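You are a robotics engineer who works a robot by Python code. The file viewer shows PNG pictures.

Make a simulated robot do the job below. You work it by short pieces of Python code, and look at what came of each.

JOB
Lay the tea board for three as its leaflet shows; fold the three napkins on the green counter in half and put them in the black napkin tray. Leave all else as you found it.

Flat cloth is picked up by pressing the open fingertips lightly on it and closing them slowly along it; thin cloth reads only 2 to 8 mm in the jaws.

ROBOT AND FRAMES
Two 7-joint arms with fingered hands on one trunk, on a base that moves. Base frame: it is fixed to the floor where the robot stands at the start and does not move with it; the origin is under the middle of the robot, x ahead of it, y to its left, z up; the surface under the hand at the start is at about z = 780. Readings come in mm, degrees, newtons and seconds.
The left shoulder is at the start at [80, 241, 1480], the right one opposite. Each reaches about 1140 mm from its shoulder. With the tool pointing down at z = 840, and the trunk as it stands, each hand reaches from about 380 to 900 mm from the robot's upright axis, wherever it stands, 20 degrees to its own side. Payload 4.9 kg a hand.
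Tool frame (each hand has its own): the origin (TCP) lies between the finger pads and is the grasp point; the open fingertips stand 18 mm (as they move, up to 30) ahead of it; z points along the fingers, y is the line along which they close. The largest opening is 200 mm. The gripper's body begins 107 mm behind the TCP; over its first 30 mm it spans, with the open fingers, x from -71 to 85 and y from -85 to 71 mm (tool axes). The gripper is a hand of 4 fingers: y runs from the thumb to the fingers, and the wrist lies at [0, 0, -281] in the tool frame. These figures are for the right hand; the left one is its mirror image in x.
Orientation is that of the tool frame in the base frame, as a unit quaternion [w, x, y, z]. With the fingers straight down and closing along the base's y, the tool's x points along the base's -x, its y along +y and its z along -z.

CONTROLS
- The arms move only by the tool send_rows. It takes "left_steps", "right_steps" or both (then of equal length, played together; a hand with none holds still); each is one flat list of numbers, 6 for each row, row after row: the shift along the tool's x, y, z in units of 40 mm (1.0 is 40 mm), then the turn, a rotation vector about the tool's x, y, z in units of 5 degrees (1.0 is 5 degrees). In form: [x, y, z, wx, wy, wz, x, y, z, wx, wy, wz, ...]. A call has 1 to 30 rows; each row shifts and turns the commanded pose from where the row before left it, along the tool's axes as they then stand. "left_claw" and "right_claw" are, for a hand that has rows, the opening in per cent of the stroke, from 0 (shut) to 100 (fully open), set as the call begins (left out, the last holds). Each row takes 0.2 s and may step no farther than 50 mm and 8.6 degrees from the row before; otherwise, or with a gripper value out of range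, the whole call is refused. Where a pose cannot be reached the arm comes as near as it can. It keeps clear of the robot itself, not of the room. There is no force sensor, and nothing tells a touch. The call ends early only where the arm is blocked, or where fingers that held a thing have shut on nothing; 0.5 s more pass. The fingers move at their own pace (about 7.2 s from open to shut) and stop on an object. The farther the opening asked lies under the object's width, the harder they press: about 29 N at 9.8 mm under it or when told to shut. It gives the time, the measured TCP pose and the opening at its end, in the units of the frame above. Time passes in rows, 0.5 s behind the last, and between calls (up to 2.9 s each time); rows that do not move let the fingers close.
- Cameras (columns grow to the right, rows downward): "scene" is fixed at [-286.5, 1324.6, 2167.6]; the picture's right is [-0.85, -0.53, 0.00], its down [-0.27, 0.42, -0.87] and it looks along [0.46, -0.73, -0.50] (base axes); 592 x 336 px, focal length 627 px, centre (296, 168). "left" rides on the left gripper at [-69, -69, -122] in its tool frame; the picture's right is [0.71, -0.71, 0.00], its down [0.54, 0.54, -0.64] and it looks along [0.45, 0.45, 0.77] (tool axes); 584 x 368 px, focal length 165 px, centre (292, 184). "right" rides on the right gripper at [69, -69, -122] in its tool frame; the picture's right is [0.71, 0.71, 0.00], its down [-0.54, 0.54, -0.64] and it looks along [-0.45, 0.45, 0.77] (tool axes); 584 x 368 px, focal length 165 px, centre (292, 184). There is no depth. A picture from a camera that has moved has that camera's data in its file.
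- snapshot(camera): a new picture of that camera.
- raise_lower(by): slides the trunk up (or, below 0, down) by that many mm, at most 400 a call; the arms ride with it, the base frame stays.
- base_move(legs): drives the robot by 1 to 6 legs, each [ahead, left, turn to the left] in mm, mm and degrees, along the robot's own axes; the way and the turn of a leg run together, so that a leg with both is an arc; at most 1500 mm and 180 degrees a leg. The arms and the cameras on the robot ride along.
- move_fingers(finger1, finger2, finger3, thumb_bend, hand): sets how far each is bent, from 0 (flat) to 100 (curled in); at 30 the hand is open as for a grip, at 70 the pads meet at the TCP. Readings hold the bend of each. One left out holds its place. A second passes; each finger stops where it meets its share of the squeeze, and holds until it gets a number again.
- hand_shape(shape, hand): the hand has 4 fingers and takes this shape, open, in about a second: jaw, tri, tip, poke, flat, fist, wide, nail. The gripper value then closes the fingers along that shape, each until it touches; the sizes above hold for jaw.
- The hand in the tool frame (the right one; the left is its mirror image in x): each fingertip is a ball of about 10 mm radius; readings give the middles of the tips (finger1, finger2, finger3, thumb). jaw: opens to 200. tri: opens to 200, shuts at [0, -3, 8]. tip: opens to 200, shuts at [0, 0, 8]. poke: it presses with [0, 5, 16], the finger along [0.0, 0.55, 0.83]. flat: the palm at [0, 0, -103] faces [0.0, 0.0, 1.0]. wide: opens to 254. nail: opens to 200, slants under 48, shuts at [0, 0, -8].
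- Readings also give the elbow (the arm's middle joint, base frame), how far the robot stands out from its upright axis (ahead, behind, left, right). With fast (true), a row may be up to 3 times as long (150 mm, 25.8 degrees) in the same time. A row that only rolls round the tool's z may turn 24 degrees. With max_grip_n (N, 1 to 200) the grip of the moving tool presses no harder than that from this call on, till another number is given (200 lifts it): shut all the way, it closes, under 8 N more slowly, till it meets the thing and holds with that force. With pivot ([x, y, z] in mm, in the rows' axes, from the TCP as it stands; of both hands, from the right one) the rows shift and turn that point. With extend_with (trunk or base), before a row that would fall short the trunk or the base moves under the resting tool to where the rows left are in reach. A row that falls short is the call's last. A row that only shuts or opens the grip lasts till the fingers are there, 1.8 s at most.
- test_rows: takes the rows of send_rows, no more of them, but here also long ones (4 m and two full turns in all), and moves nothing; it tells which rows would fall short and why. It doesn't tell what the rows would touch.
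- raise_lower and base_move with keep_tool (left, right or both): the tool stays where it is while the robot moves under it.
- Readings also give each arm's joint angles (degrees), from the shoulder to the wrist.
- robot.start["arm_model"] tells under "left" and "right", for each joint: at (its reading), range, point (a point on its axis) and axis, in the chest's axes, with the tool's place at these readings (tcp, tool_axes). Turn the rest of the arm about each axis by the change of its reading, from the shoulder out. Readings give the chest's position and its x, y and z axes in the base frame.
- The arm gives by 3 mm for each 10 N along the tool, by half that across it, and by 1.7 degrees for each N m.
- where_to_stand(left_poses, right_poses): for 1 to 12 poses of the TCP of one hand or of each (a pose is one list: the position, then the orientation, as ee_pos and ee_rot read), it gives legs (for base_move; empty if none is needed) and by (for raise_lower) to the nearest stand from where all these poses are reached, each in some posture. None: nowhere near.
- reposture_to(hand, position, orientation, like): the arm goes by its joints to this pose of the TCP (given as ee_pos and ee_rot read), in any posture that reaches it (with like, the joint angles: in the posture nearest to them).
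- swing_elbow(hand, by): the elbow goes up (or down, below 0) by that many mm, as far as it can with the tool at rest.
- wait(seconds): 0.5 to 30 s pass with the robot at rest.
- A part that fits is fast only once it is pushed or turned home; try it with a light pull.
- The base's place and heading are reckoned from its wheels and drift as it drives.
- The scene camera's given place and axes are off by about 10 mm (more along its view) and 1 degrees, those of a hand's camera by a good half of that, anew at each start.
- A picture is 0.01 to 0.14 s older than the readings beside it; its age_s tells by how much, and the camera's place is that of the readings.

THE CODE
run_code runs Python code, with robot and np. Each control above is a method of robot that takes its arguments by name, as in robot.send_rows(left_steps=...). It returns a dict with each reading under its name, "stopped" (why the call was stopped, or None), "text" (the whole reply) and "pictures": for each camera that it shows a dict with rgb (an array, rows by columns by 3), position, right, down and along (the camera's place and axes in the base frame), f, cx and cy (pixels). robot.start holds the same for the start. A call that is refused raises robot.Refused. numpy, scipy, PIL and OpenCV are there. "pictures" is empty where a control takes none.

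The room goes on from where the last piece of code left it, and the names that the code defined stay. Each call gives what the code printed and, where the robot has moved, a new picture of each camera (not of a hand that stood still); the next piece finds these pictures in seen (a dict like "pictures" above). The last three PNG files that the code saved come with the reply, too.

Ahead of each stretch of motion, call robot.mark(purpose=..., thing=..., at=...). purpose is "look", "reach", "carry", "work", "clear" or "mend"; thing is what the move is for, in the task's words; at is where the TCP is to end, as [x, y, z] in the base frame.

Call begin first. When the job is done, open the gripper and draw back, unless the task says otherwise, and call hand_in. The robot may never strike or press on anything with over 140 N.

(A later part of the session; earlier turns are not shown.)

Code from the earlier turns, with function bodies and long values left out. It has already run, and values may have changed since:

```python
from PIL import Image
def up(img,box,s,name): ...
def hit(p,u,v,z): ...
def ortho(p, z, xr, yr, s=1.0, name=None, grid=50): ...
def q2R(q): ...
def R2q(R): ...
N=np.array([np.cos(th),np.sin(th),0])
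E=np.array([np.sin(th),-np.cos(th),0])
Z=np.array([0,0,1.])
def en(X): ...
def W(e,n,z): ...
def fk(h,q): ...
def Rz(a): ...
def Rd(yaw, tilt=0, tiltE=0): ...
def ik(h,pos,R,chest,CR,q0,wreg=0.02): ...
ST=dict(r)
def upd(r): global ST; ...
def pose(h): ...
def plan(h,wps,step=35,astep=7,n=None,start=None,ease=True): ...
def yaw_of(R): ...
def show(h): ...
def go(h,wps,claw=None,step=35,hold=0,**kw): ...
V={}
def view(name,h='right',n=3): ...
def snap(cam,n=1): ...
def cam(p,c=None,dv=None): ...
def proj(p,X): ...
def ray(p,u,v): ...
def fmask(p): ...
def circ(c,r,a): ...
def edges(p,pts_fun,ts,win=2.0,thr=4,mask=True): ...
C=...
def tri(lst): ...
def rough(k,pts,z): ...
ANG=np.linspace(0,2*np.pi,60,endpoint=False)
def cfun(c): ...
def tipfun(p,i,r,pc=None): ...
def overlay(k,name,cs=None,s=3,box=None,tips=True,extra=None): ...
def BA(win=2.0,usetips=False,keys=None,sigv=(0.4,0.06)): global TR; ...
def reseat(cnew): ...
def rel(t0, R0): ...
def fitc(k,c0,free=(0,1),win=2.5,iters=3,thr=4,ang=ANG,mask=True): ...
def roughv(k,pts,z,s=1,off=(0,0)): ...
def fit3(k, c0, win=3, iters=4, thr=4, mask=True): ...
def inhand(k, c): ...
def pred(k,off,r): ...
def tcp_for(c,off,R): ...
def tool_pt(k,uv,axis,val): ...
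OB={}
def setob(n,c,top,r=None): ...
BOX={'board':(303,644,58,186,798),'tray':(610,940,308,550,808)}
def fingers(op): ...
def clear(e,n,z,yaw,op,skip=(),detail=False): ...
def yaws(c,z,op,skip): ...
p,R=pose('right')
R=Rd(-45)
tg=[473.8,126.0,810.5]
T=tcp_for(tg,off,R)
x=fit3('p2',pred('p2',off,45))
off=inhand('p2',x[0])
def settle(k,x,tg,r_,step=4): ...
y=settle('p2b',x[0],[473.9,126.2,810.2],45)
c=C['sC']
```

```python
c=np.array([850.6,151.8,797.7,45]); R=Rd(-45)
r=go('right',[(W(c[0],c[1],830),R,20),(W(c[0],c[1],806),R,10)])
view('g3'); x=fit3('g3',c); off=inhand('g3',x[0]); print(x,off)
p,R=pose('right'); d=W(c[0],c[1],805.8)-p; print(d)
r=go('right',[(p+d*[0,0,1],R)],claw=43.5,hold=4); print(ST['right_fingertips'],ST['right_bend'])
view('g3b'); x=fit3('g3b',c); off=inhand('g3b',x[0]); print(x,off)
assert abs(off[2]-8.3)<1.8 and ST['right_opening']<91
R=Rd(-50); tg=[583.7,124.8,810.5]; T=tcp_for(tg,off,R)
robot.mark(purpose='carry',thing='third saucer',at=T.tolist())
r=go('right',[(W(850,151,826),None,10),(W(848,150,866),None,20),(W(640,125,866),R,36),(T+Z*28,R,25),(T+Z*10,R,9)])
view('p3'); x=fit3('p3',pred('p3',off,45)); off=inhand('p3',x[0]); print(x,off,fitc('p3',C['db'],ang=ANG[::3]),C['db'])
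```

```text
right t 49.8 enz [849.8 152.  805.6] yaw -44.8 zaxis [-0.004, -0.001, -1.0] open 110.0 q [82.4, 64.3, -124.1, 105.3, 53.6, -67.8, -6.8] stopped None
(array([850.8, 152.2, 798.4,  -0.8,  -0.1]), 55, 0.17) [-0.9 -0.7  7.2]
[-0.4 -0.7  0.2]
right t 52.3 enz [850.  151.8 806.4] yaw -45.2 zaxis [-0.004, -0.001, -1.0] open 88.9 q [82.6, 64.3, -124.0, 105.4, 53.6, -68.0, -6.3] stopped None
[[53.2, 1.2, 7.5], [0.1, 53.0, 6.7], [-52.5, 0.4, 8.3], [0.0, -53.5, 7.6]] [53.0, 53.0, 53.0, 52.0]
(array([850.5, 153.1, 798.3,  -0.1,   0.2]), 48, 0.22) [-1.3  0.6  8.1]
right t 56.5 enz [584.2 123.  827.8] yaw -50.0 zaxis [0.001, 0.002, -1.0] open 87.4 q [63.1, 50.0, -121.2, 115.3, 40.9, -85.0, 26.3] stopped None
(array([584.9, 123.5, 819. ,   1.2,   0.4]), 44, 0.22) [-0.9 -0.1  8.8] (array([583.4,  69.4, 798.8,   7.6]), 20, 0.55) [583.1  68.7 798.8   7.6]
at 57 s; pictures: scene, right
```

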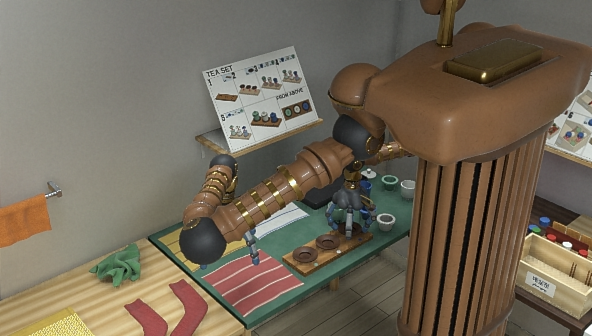

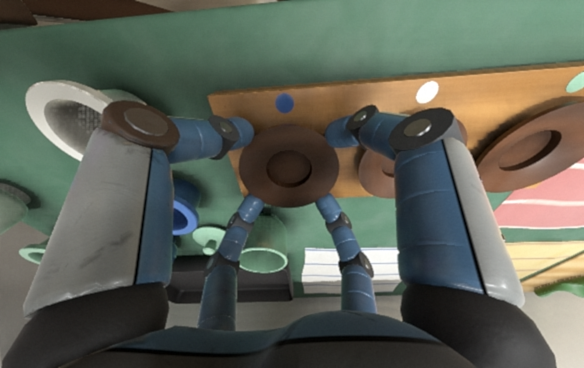

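```python
def settle(k,x,tg,r_,step=4,first=2):
    p,R=pose('right'); d=W(*tg)-W(*x[:3])
    go('right',[(p+d*[1,1,0]-Z*first,R,max(2.5,np.linalg.norm(d*[1,1,0]-Z*first))),(p+d,R,step)])
    view(k); y=fit3(k,np.r_[tg[:2],tg[2]+.5,r_]); print('seated',y,inhand(k,y[0])); return y[0]
y=settle('p3b',x[0],[583.9,125.2,810.2],45)
assert y[2]<812.3
robot.mark(purpose='clear',thing='third saucer',at=W(584,125,870).tolist())
r=go('right',[],claw=54,hold=1)
view('p3c'); print(fit3('p3c',np.r_[y[:3],45])); setob('S3',C['rb'],812,45); OB.pop('sB');OB.pop('sC')
c=C['gc']; print(yaws(c,838,90,['gc']))
robot.mark(purpose='reach',thing='green cup',at=W(c[0],c[1],838).tolist())
r=go('right',[(W(584,125,850),None,20),(W(590,140,880),None,25)])
r=go('right',[(W(615,205,885),Rd(-45),30)],claw=46)
view('a4'); print(fitc('a4',C['gc']),fitc('a4',C['gc'],free=(0,1,2)))
for n in('rg','rw','rb'): print(n,fitc('a4',np.r_[C[n][:2],811,45]),fitc('a4',np.r_[C[n][:2],804.2,21.3]))
overlay('a4','a.png',cs=['gc','gl','bs',np.r_[C['rb'][:2],811,45],np.r_[C['rw'][:2],811,45]],s=3)
```

```text
right t 57.6 enz [581.8 124.4 819.4] yaw -50.0 zaxis [0.001, 0.002, -1.0] open 87.8 q [62.7, 49.4, -121.4, 114.0, 40.5, -84.3, 26.1] stopped None
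seated (array([582.9, 124.9, 810.7,   1.3,   1.2]), 46, 0.18) [-1.1 -0.3  8.7]
right t 59.1 enz [582.  124.5 819.2] yaw -50.0 zaxis [0.001, 0.002, -1.0] open 110.8 q [62.7, 49.4, -121.4, 114.0, 40.4, -84.3, 26.0] stopped None
(array([582.2, 124.8, 810.8,   1.2,  -0.3]), 58, 0.24)
[(-90, 15.6, 'tray'), (-80, 16.1, 'tray'), (-70, 17.5, 'tray'), (-60, 21.1, 'tray'), (-50, 21.7, 'bs'), (-40, 18.5, 'bs'), (-30, 18.4, 'bs'), (-20, 17.5, 'tray'), (-10, 16.1, 'tray')]
right t 60.3 enz [589.8 140.3 880.2] yaw -50.0 zaxis [0.001, 0.002, -1.0] open 108.0 q [62.1, 52.2, -115.6, 119.1, 45.2, -89.9, 26.2] stopped None
right t 61.4 enz [615.4 205.5 884.8] yaw -44.8 zaxis [0.003, -0.003, -1.0] open 91.7 q [58.3, 55.7, -109.8, 111.4, 51.0, -86.9, 15.4] stopped None
(array([629.9, 239.2, 843.7,  33.2]), 42, 0.2) (array([630.1, 239.7, 843. ,  33.2]), 39, 0.21)
rg (array([362.9, 128. , 811. ,  45. ]), 20, 0.11) (array([362.3, 127.8, 804.2,  21.3]), 42, 0.13)
rw (array([473.4, 126.7, 811. ,  45. ]), 23, 0.34) (array([473.3, 126.9, 804.2,  21.3]), 60, 0.2)
rb (array([582.5, 125.5, 811. ,  45. ]), 46, 0.45) (array([584.1, 124.7, 804.2,  21.3]), 36, 0.37)
at 61 s; pictures: scene, right, a.png
```

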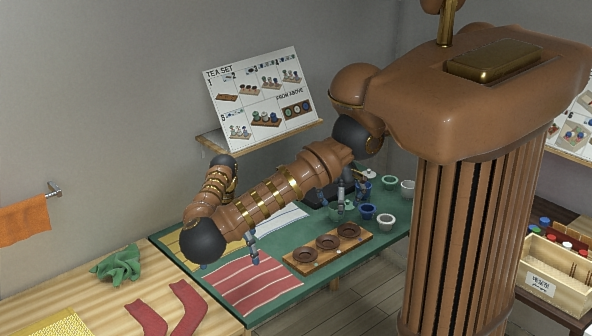

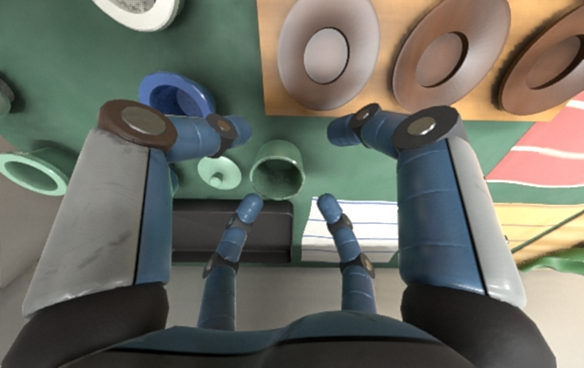

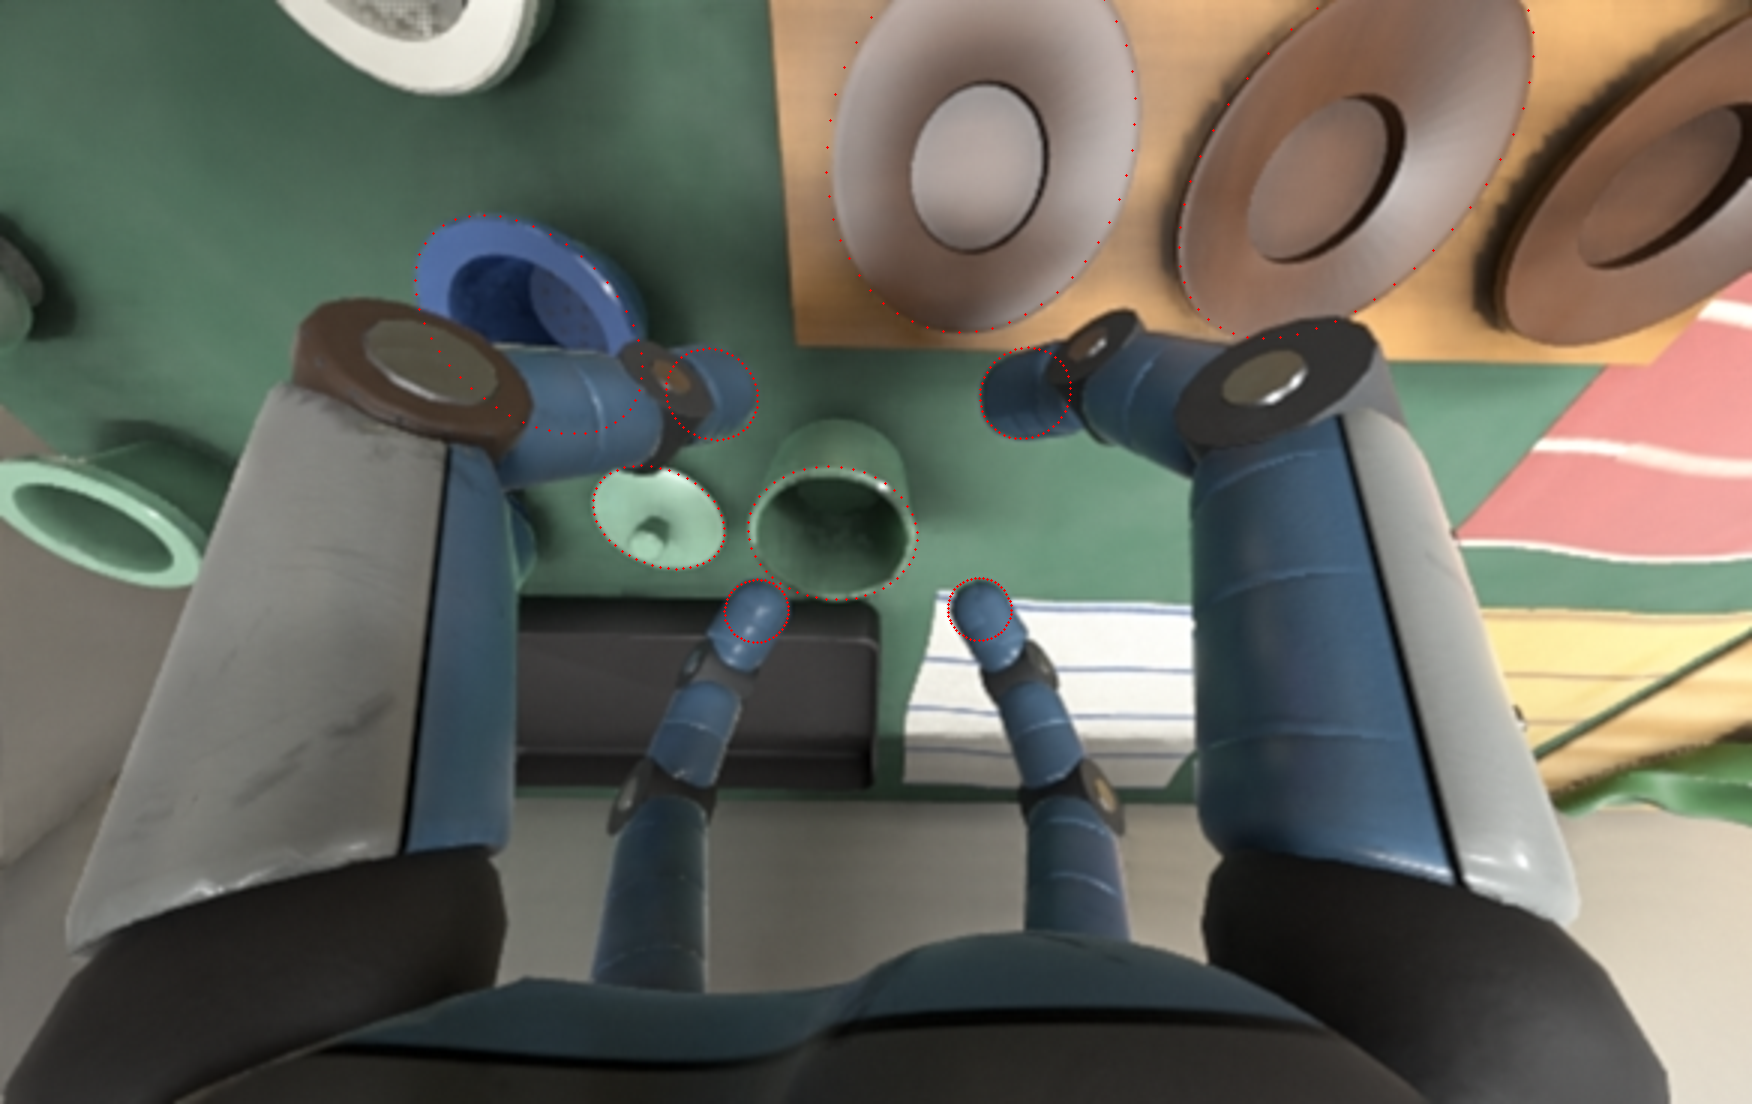

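```python
w=fitc('a2',[364,127.7,804.2,21.3],free=(0,1))[0]; print(w)
overlay('a2','b.png',cs=[w,np.r_[w[:2],800,21.3],np.r_[w[:2],798,21.3]],s=12,box=(385,0,470,90),tips=False)
c=np.array([630,239.3,843.5,33.2]); R=Rd(-45)
r=go('right',[(W(c[0],c[1],870),R,22),(W(c[0],c[1],836),R,14)],claw=43)
view('g4'); x=fit3('g4',c); print(x,inhand('g4',x[0]))
r=go('right',[],claw=30,hold=2,max_grip_n=10); print(ST['right_fingertips'],ST['right_bend'])
view('g4b'); x=fit3('g4b',c); off=inhand('g4b',x[0]); print(x,off)
overlay('g4b','a.png',cs=[c],s=5,box=(150,60,430,260))
```

```text
[363.2 127.6 804.2  21.3]
right t 62.8 enz [629.8 238.6 835.4] yaw -44.8 zaxis [0.002, -0.0, -1.0] open 84.6 q [56.5, 53.7, -109.6, 101.7, 49.9, -81.6, 9.8] stopped None
(array([631.6, 246. , 836.3,   0.4,  -1.2]), 38, 0.16) [-6.6  4.  -0.9]
right t 64.2 enz [629.9 238.6 835.4] yaw -44.8 zaxis [0.0, 0.002, -1.0] open 63.2 q [56.5, 53.7, -109.6, 101.7, 49.9, -81.6, 9.8] stopped None
[[38.9, 0.7, 7.2], [-0.1, 39.3, 7.6], [-39.1, 0.2, 6.7], [0.5, -39.9, 6.9]] [59.0, 59.0, 58.0, 57.0]
(array([631.1, 242.8, 838.1,   2.3,  -0.6]), 44, 0.32) [-3.8  2.  -2.7]
at 64 s; pictures: scene, right, b.png, a.png
```

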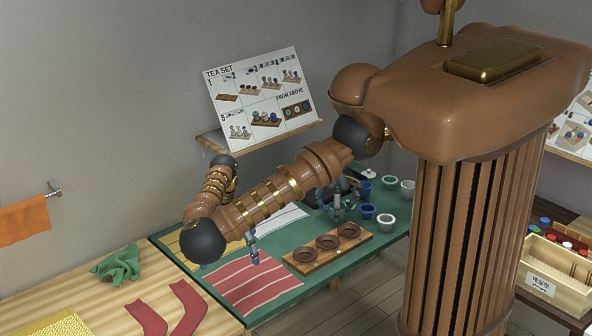

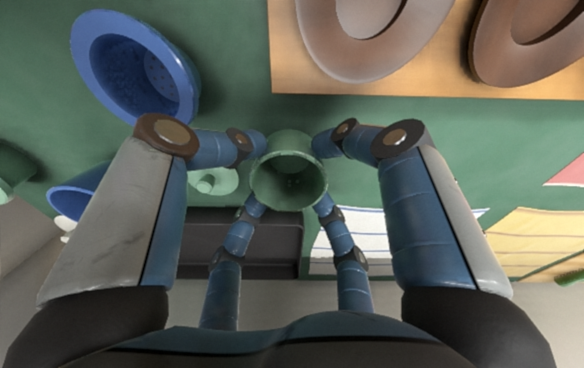

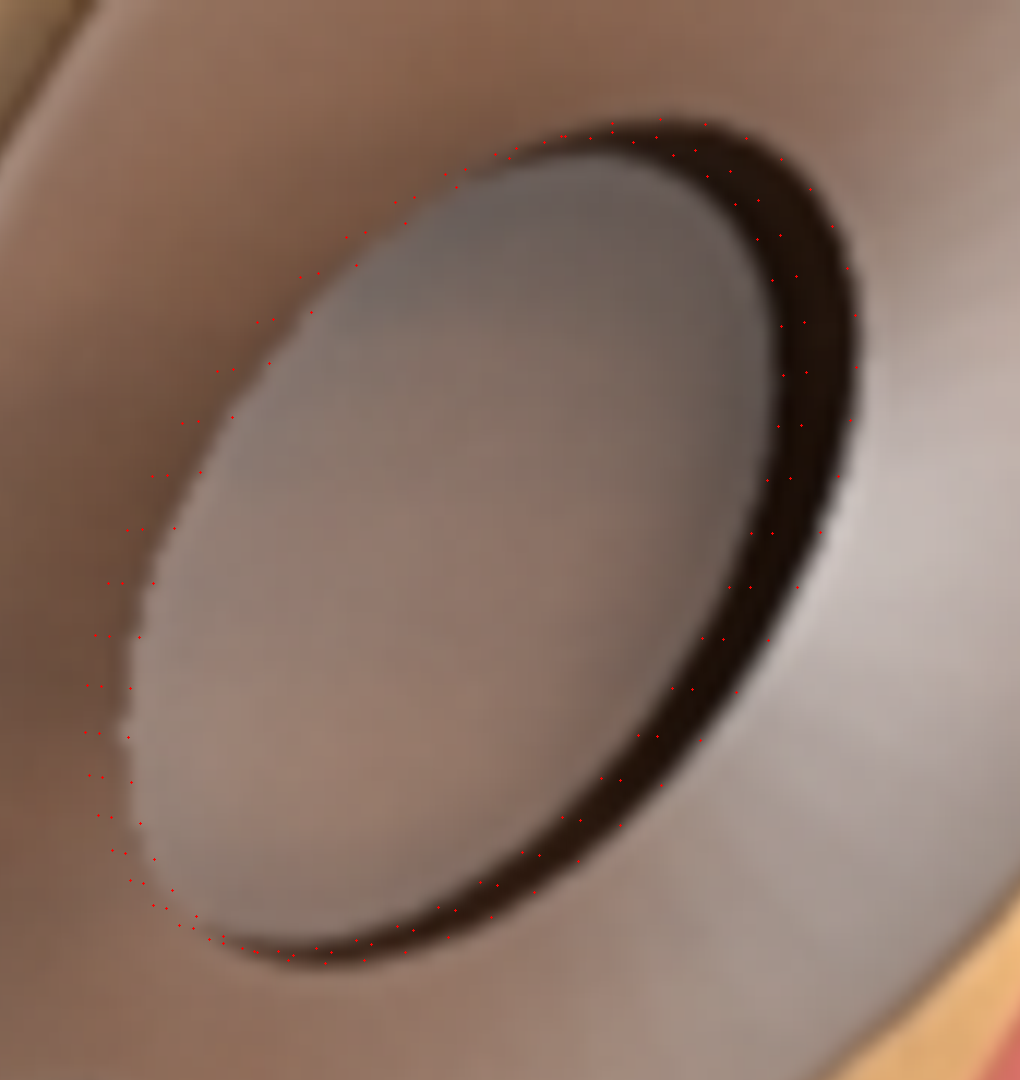

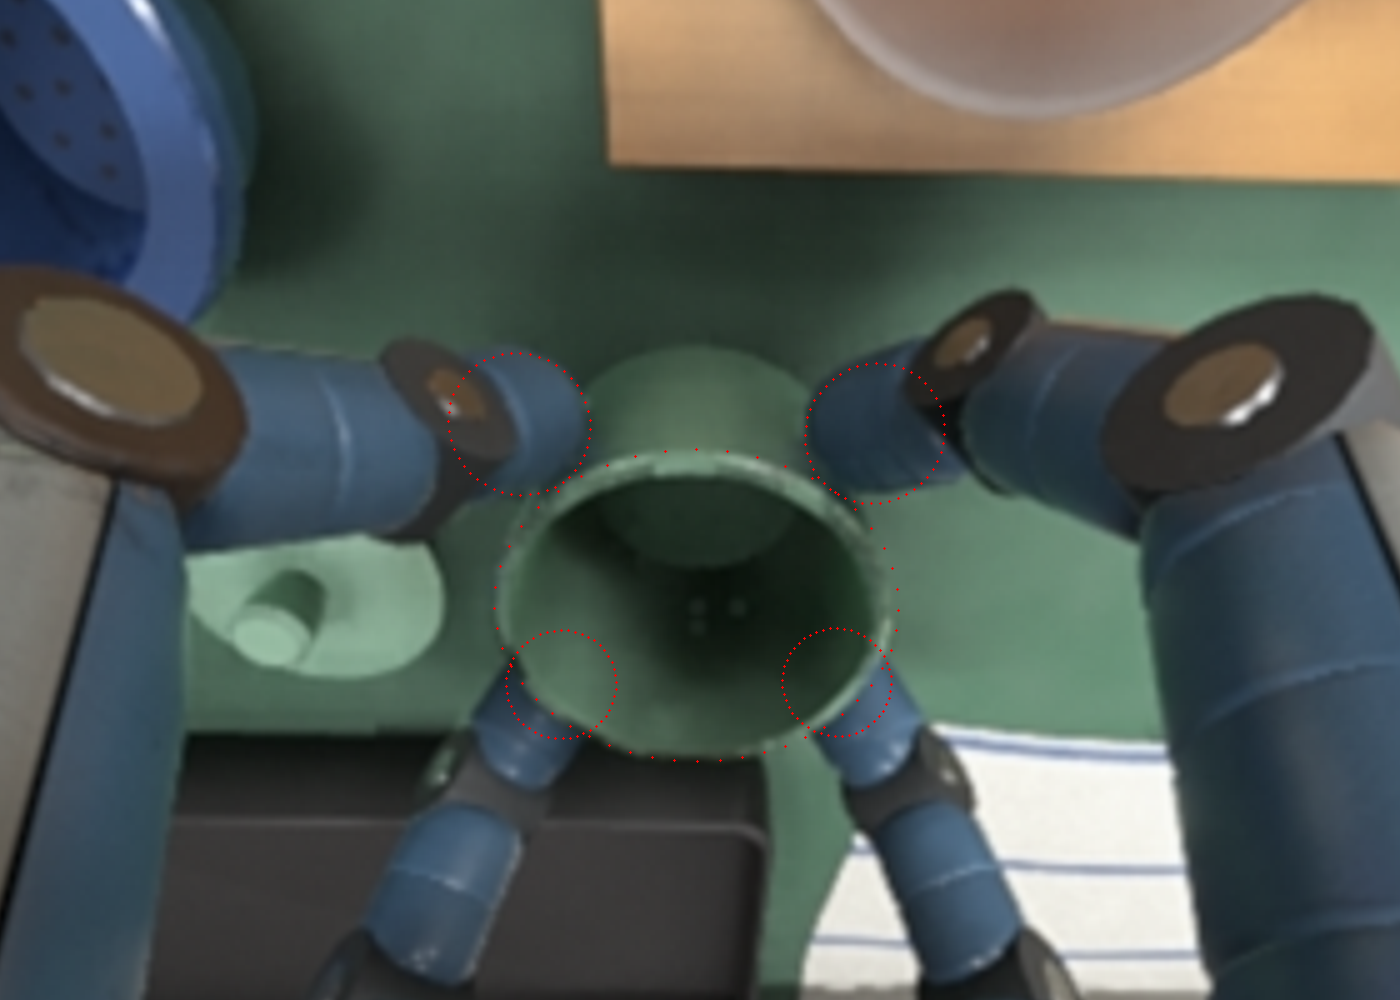

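```python
def cupfit(k,c,r=32.8):
    return fitc(k,np.r_[c[:3],r],win=1.5)
print(cupfit('g4',c),cupfit('g4b',c),fitc('g4b',np.r_[c[:3],29.8],win=1.5,free=(0,1,3)),fitc('g4b',c,win=1.5,free=(0,1,3)))
cc=cupfit('g4b',c)[0]; off=inhand('g4b',cc); print(off)
def held_diff(k1,k2,name,box=(225,115,355,225)):
    a=V[k1]['rgb'][box[1]:box[3],box[0]:box[2]]; b=V[k2]['rgb'][box[1]:box[3],box[0]:box[2]]
    im=np.concatenate([a,b],1); Image.fromarray(im).resize((im.shape[1]*6,im.shape[0]*6),Image.BICUBIC).save(name)
OB.pop('gc')
robot.mark(purpose='carry',thing='green cup',at=W(364,128,854).tolist())
r=go('right',[(W(629,238,855),None,10),(W(620,236,884),None,20),(W(385,200,884),Rd(-45),36)])
view('c4'); print(cupfit('c4',pred('c4',off,33)),pred('c4',off,33),ST['right_opening'])
print(fitc('c4',[364,127.7,811,45]),fitc('c4',[364,127.7,804.2,21.3]))
held_diff('g4b','c4','b.png'); overlay('c4','a.png',cs=[[364,127.7,811,45],[364,127.7,804.2,21.3],pred('c4',off,32.8)])
```

```text
(array([630.2, 239.7, 843.5,  32.8]), 42, 0.32) (array([630.5, 239. , 843.5,  32.8]), 35, 0.3) (array([630.9, 240.6, 843.5,  30.4]), 44, 0.33) (array([630.5, 238.9, 843.5,  32.6]), 36, 0.41)
[-0.8 -0.1 -8.1]
right t 67.0 enz [385.1 201.2 884.5] yaw -45.4 zaxis [0.0, 0.002, -1.0] open 62.8 q [26.1, 49.2, -96.9, 100.1, 48.4, -91.2, 31.7] stopped None
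(array([385.8, 201.4, 892.6,  32.8]), 40, 0.23) [385.7 201.6 892.6  33. ] 62.8
(array([363.6, 127.6, 811. ,  45. ]), 50, 0.24) (array([363.9, 128.4, 804.2,  21.3]), 43, 0.48)
at 67 s; pictures: scene, right, b.png, a.png
```

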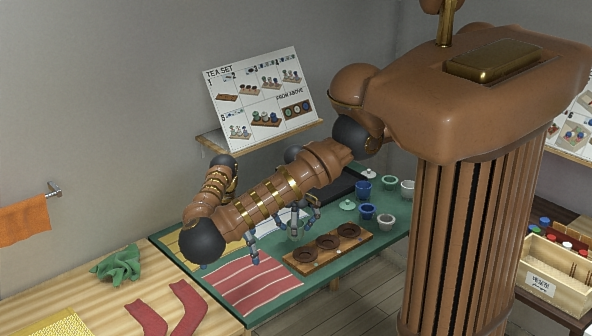

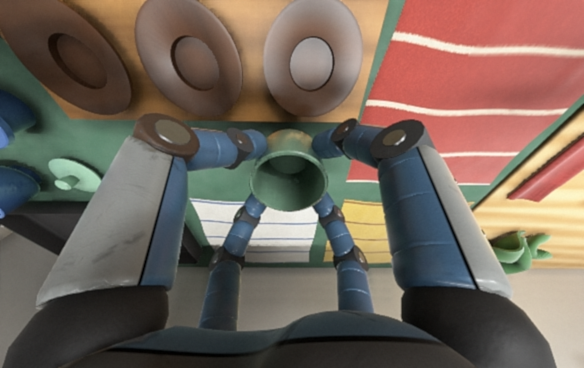

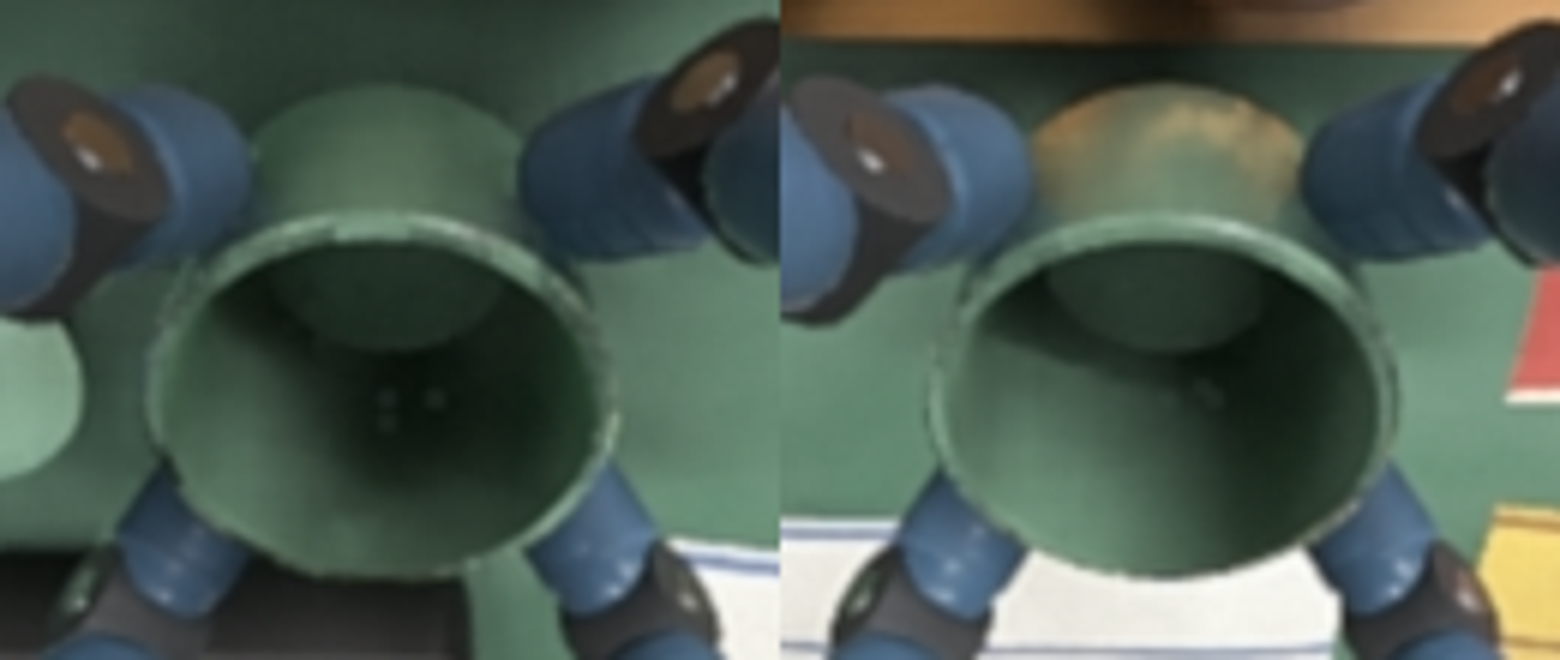

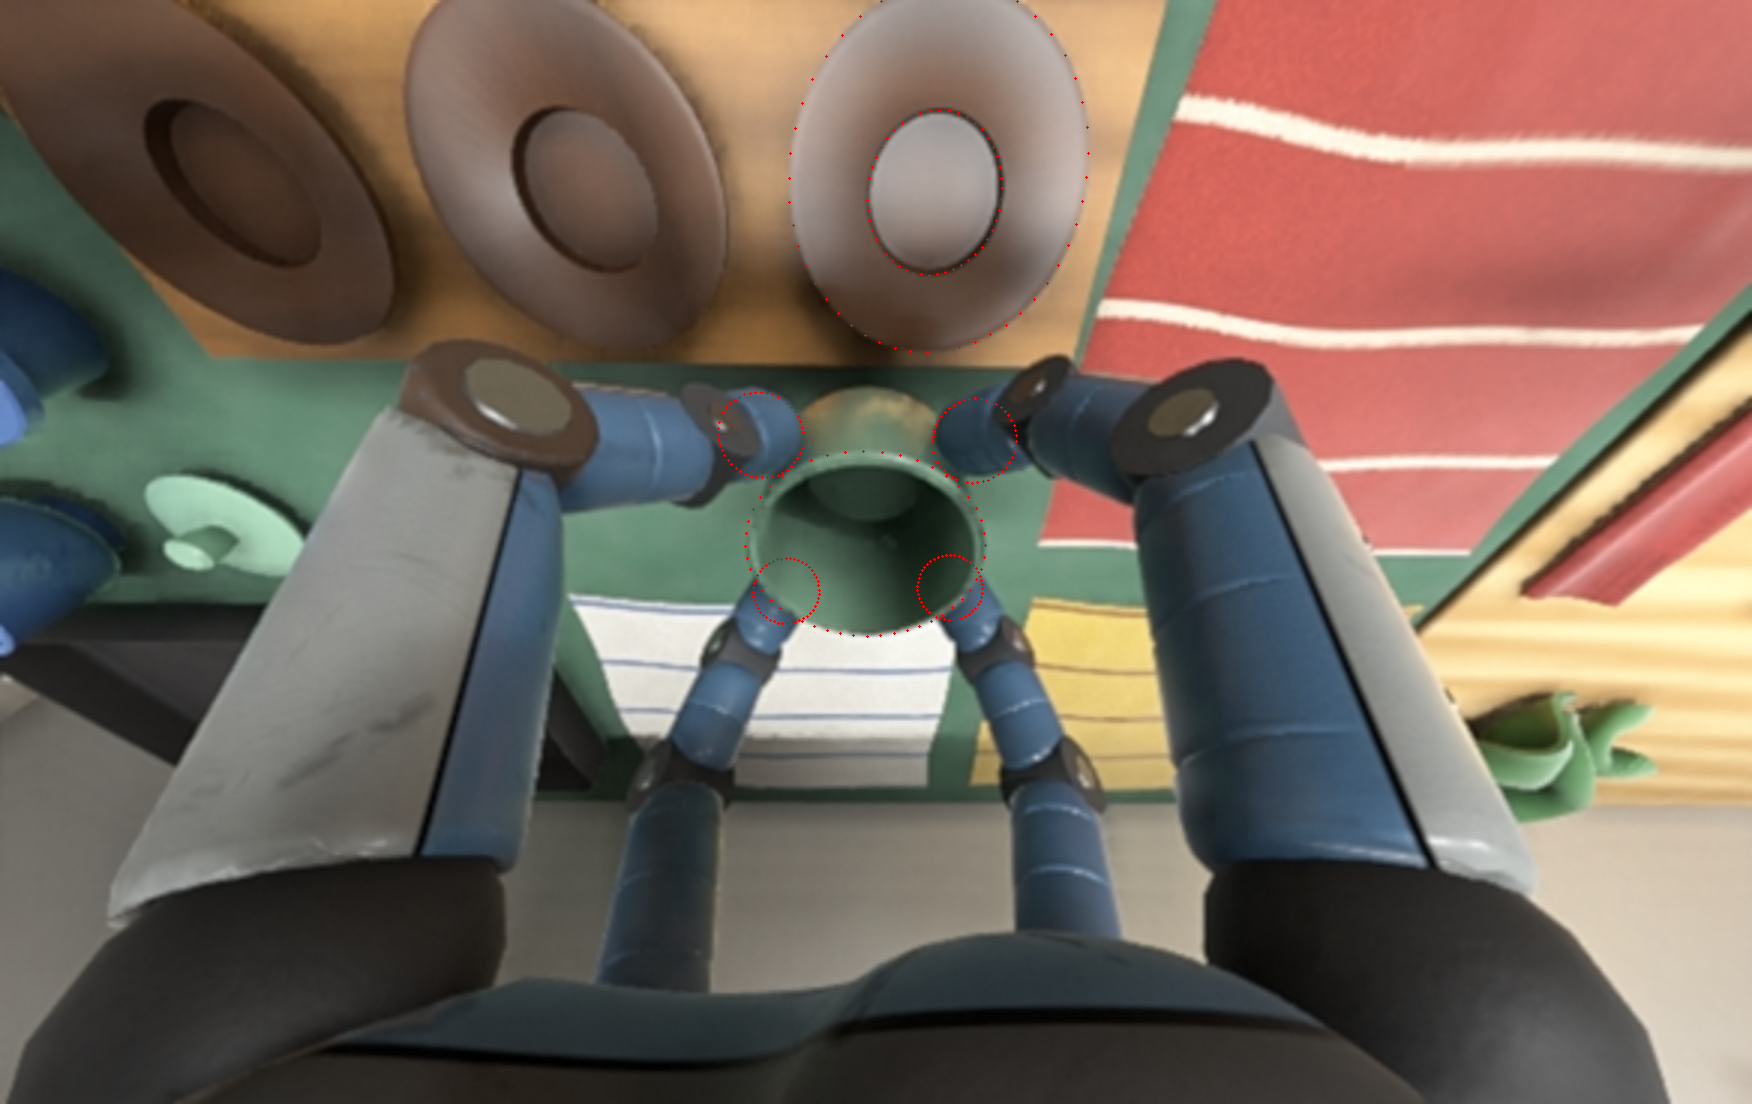

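```python
SA={'g':np.array([363.7,127.7]),'w':np.array([473.8,126.7]),'b':np.array([582.4,125.2])}
def place(k,off,tg,r_,R,hover=10,via=None,dot=None,dn=4,fit=None):
    T=tcp_for(tg,off,R)
    go('right',(via or [])+[(T+Z*hover,R,9)])
    view(k); c=pred(k,off,r_); f=fitc(k,c,win=1.5); print('hover',c,f)
    corr=np.zeros(2)
    if dot: d=fitc(k,C[dot],ang=ANG[::3]); print('dot',d[0][:2]-C[dot][:2],d[1:])
    p,R=pose('right'); d=W(*tg)-W(*c[:3])
    go('right',[(p+d*[1,1,0]-Z*2,R,max(2.5,np.linalg.norm(d*[1,1,0]-Z*2))),(p+d,R,dn)])
    view(k+'b'); c=pred(k+'b',off,r_); print('down',c,fitc(k+'b',c,win=1.5),ST['right_fingertips'])
    held_diff(k,k+'b','b.png')
R=Rd(-45); tg=np.r_[SA['g'],861.3]
place('p4',off,tg,32.8,R,hover=11,via=[(tcp_for(tg,off,R)+Z*27,R,25)],dot='dg')
```

```text
right t 68.5 enz [363.2 126.9 864.4] yaw -44.9 zaxis [0.0, 0.002, -1.0] open 62.8 q [26.4, 45.2, -102.1, 105.4, 43.7, -92.4, 38.2] stopped None
hover [363.8 127.4 872.5  32.8] (array([363.9, 127.6, 872.5,  32.8]), 38, 0.27)
dot [-0.  -0.4] (20, 0.06)
right t 69.8 enz [362.4 127.7 855.5] yaw -44.9 zaxis [0.0, 0.002, -1.0] open 64.4 q [26.3, 44.8, -102.5, 104.4, 43.2, -91.5, 37.7] stopped None
down [363.1 128.1 863.6  32.8] (array([363.1, 128.9, 863.6,  32.8]), 39, 0.35) [[39.2, -0.3, 6.2], [-0.3, 39.4, 6.9], [-39.8, 0.1, 7.2], [-0.3, -39.5, 6.6]]
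at 70 s; pictures: scene, right, b.png
```

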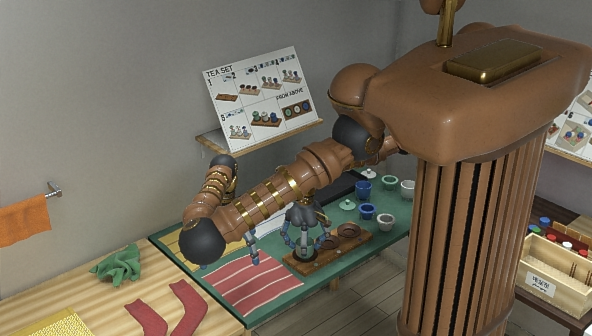

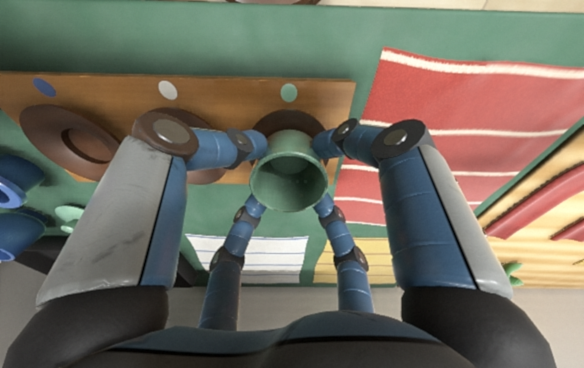

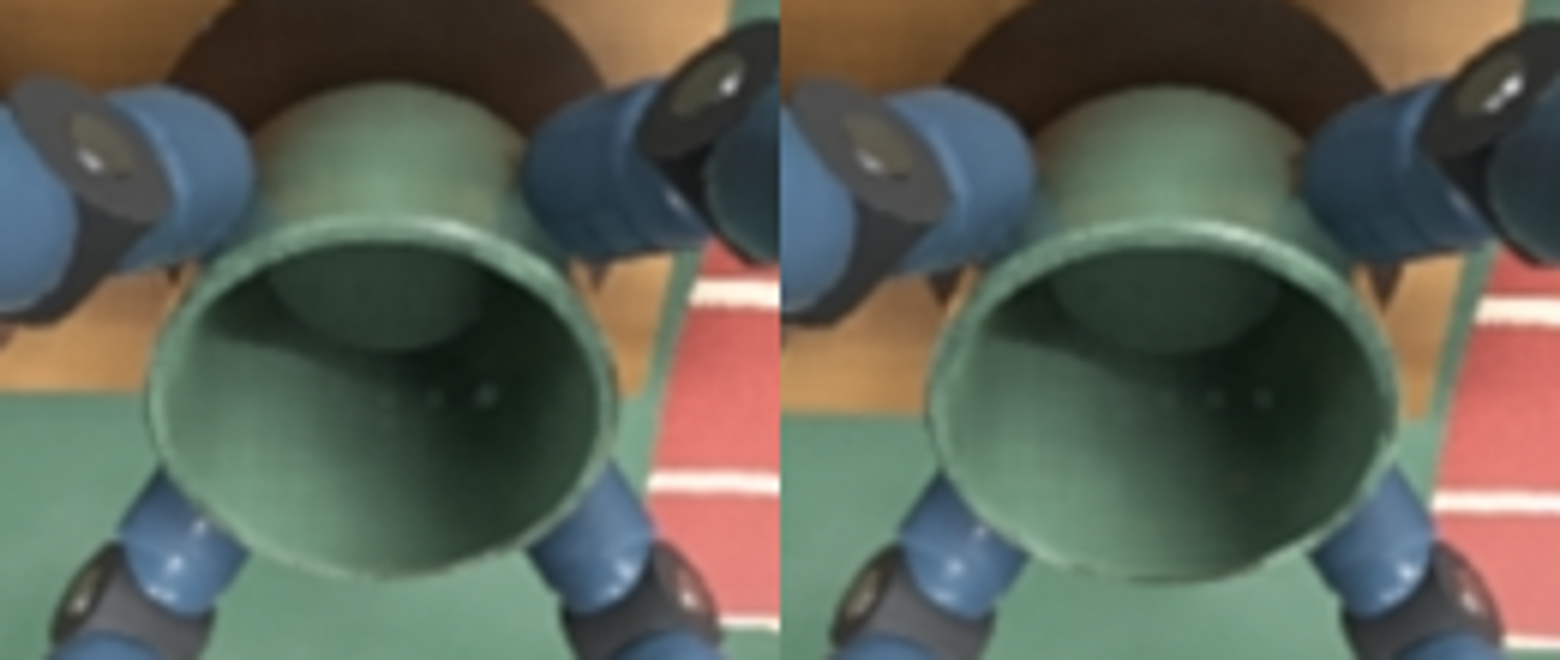

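```python
robot.mark(purpose='clear',thing='green cup',at=W(364,128,900).tolist())
r=go('right',[],claw=43,hold=1)
view('p4c'); print(fitc('p4c',[363.5,128,863.5,32.8],win=1.5))
setob('C1',SA['g'],866,33.5)
c=C['wc']; print(yaws(c,836,86,['wc'])); print(yaws(C['bc'],836,86,['bc']))
robot.mark(purpose='reach',thing='white cup',at=W(c[0],c[1],836).tolist())
r=go('right',[(W(364,128,897),None,20),(W(450,135,900),None,35)])
view('a5'); print(fitc('a5',[363.5,128,863.5,32.8],win=1.5),fitc('a5',[363.5,128,863.5,32.8],win=1.5,free=(0,1,2)))
overlay('a5','a.png',cs=[[363.5,128,863.5,32.8],np.r_[SA['w'],811,45],np.r_[SA['b'],811,45]])
r=go('right',[(W(c[0]-40,c[1],892),Rd(-45),42),(W(c[0],c[1],875),Rd(-45),25)])
view('a5b'); print(fitc('a5b',np.r_[c[:3],32.8],win=2))
```

```text
right t 71.0 enz [362.7 127.5 853.1] yaw -44.9 zaxis [0.0, 0.002, -1.0] open 85.8 q [26.4, 44.7, -102.6, 104.1, 43.1, -91.3, 37.6] stopped None
(array([363.2, 128.9, 863.5,  32.8]), 42, 0.43)
[(-90, 2.2, 'gs'), (-80, 3.6, 'gs'), (-70, 7.9, 'gs'), (-60, 14.6, 'gs'), (-50, 23.1, 'gs'), (-40, 22.9, 'gs'), (-30, 14.5, 'gs'), (-20, 7.8, 'gs'), (-10, 3.6, 'gs')]
[(-90, 9.5, 'tray'), (-80, 9.5, 'tray'), (-70, 9.5, 'tray'), (-60, 9.5, 'tray'), (-50, 9.5, 'tray'), (-40, 9.5, 'tray'), (-30, 9.5, 'tray'), (-20, 9.5, 'tray'), (-10, 9.5, 'tray')]
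right t 72.6 enz [449.4 135.  900. ] yaw -44.9 zaxis [0.0, 0.002, -1.0] open 85.4 q [40.1, 49.3, -106.9, 115.1, 46.4, -94.2, 34.8] stopped None
(array([363.1, 127.4, 863.5,  32.8]), 24, 0.36) (array([357.6, 137.4, 851.9,  32.8]), 26, 0.23)
right t 76.4 enz [960.1 155.2 874.8] yaw -44.9 zaxis [-0.001, 0.002, -1.0] open 85.4 q [88.3, 73.1, -119.4, 104.6, 64.3, -67.4, -18.8] stopped None
(array([960.4, 153.3, 843.7,  32.8]), 58, 0.21)
at 76 s; pictures: scene, right, a.png
```

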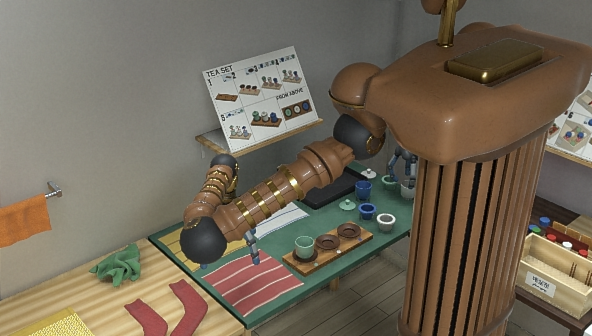

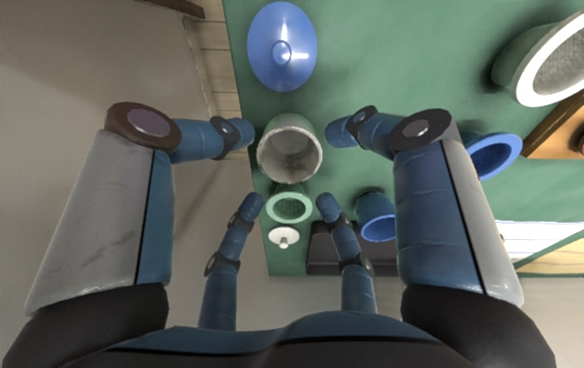

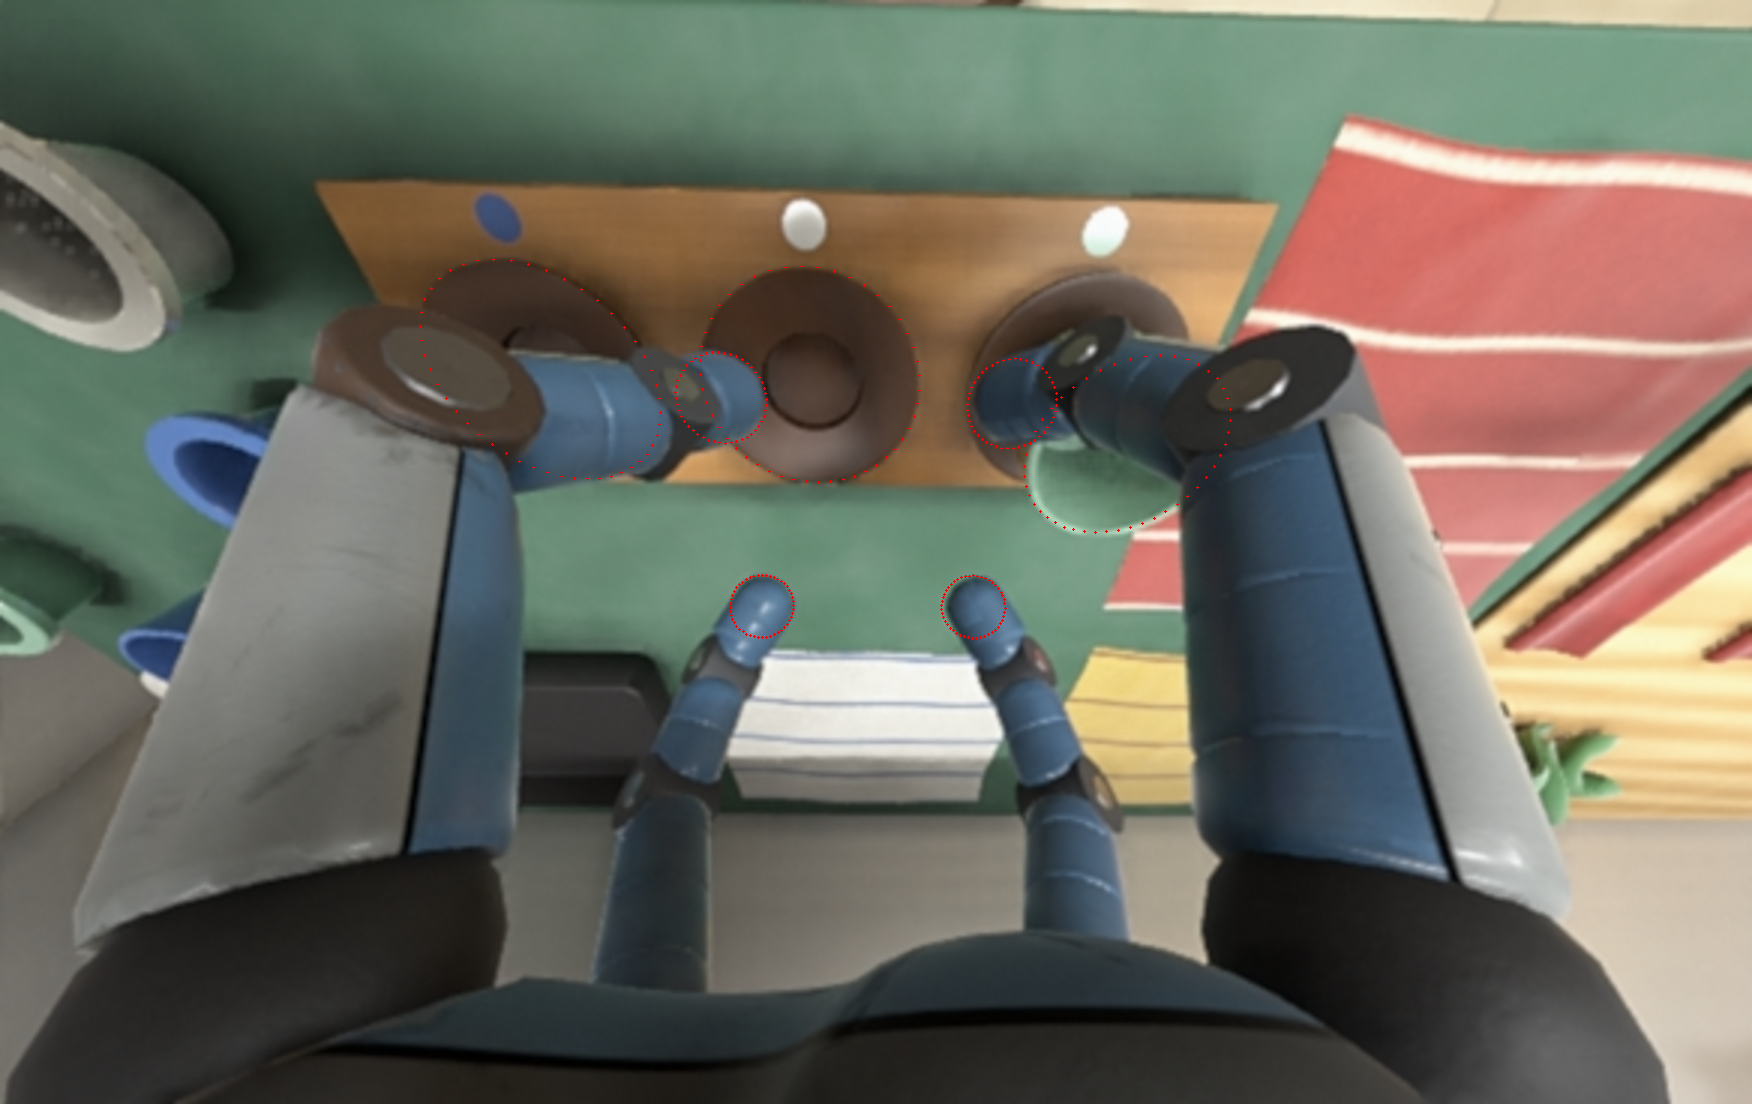

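```python
def pickcup(k,c,R):
    go('right',[(W(c[0],c[1],858),R,18),(W(c[0],c[1],836),R,12)])
    go('right',[],claw=30,hold=2,max_grip_n=10); print(ST['right_fingertips'])
    view(k); f=fitc(k,np.r_[c[:2],843.5,32.8],win=1.5); off=inhand(k,f[0]); print(f,off)
    assert 60<ST['right_opening']<67
    return off
R=Rd(-45); c=[960.3,153.4]
off=pickcup('g5',c,R); OB.pop('wc')
tg=np.r_[SA['w'],863.0]; T=tcp_for(tg,off,R)
robot.mark(purpose='carry',thing='white cup',at=T.tolist())
r=go('right',[(W(960,153,855),None,10),(W(955,152,895),None,20),(W(700,135,895),R,40),(T+Z*36+E*25,R,38),(T+Z*24,R,20),(T+Z*11,R,9)])
view('p5'); cc=pred('p5',off,32.8); print(cc,fitc('p5',cc,win=1.5),fitc('p5',C['dw'],ang=ANG[::3]))
held_diff('g5','p5','b.png')
```

```text
right t 77.4 enz [960.1 152.7 835.8] yaw -44.9 zaxis [-0.0, -0.008, -1.0] open 85.4 q [87.4, 70.1, -121.3, 100.6, 62.3, -65.6, -19.9] stopped None
right t 78.8 enz [960.2 152.8 836.1] yaw -44.9 zaxis [0.0, -0.006, -1.0] open 64.4 q [87.5, 70.1, -121.3, 100.7, 62.1, -65.6, -19.8] stopped None
[[39.2, -0.5, 7.3], [-0.1, 40.1, 7.5], [-39.8, 0.9, 7.0], [0.7, -39.6, 7.8]]
(array([960.2, 153.4, 843.5,  32.8]), 42, 0.21) [-0.4  0.4 -7.4]
right t 83.6 enz [473.8 127.  866.7] yaw -45.0 zaxis [-0.002, 0.0, -1.0] open 64.0 q [45.3, 47.7, -111.6, 114.2, 43.3, -91.4, 32.0] stopped None
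[473.8 127.6 874.1  32.8] (array([473.8, 127.7, 874.1,  32.8]), 39, 0.26) (array([473.3,  70.8, 798.8,   7.6]), 20, 0.09)
at 84 s; pictures: scene, right, b.png
```

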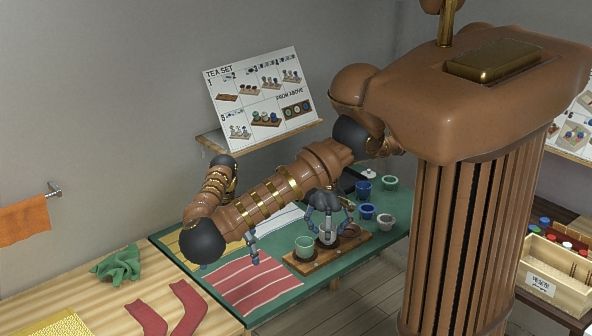

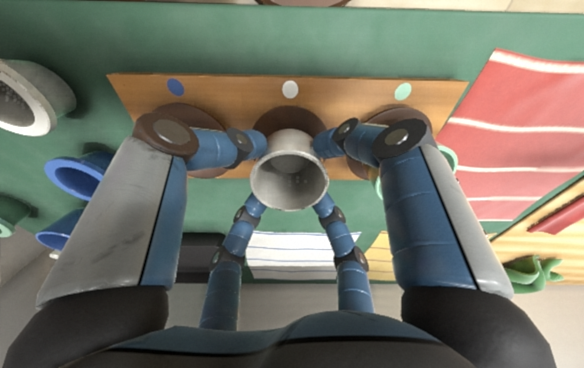

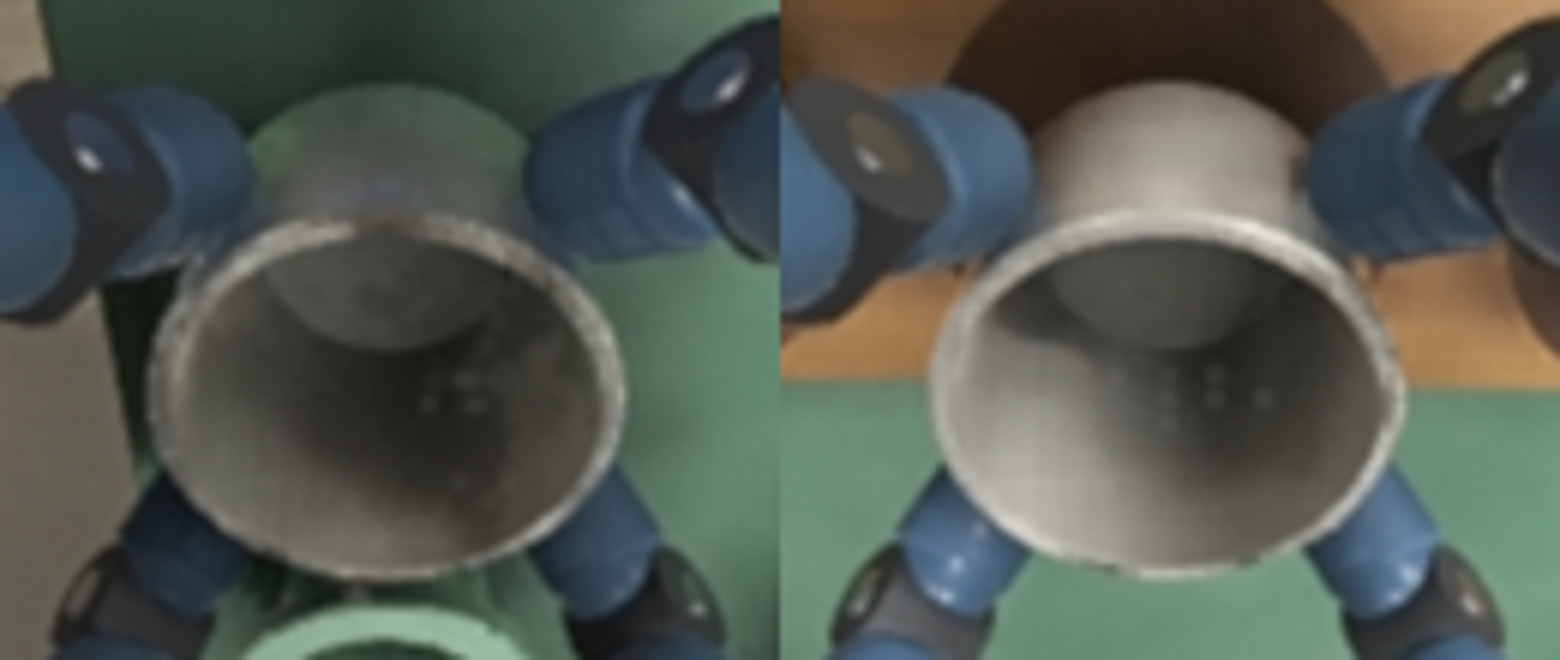

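```python
def lower(k,off,tg,r_,first=2,dn=4):
    p,R=pose('right'); c=en(p+R@off); d=W(*tg)-W(*c)
    go('right',[(p+d*[1,1,0]-Z*first,R,max(2.5,np.linalg.norm(d*[1,1,0]-Z*first))),(p+d,R,dn)])
    view(k); c=pred(k,off,r_); f=fitc(k,c,win=1.5); print('down',c,f); return c,f
cc,f=lower('p5b',off,np.r_[SA['w']+[0,-.2],863],32.8)
assert cc[2]<864.6 and np.linalg.norm(f[0][:2]-cc[:2])<1.5
robot.mark(purpose='clear',thing='white cup',at=W(474,127,897).tolist())
r=go('right',[],claw=43,hold=1)
view('p5c'); print(fitc('p5c',np.r_[cc[:2],863.7,32.8],win=1.5)); setob('C2',SA['w'],866,33.5)
c=np.array([819.9,273.3,843.5,32.8])
robot.mark(purpose='reach',thing='blue cup',at=W(c[0],c[1],836).tolist())
r=go('right',[(W(474,127,897),None,20),(W(560,160,900),None,35),(W(c[0]-30,c[1]-10,890),Rd(-45),42),(W(c[0],c[1],875),Rd(-45),25)])
view('a6'); f=fitc('a6',c,win=2); print(f)
overlay('a6','a.png',cs=[c,'gl','bs','gs','wl'])
```

```text
right t 84.7 enz [474.2 126.3 856.7] yaw -45.0 zaxis [0.0, 0.0, -1.0] open 64.4 q [45.5, 47.3, -112.4, 113.2, 42.7, -90.4, 31.6] stopped None
down [474.2 126.9 864.1  32.8] (array([474.3, 127.1, 864.1,  32.8]), 39, 0.17)
right t 85.9 enz [474.1 126.3 855.6] yaw -45.0 zaxis [0.0, 0.0, -1.0] open 86.2 q [45.5, 47.3, -112.4, 113.1, 42.7, -90.3, 31.6] stopped None
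(array([474.3, 127.4, 863.7,  32.8]), 44, 0.24)
right t 89.7 enz [820.4 271.9 873.4] yaw -45.0 zaxis [-0.0, -0.002, -1.0] open 85.0 q [69.2, 63.8, -108.7, 97.4, 60.8, -76.6, -8.7] stopped None
(array([820.1, 274.4, 843.5,  32.8]), 44, 0.25)
at 90 s; pictures: scene, right, a.png
```

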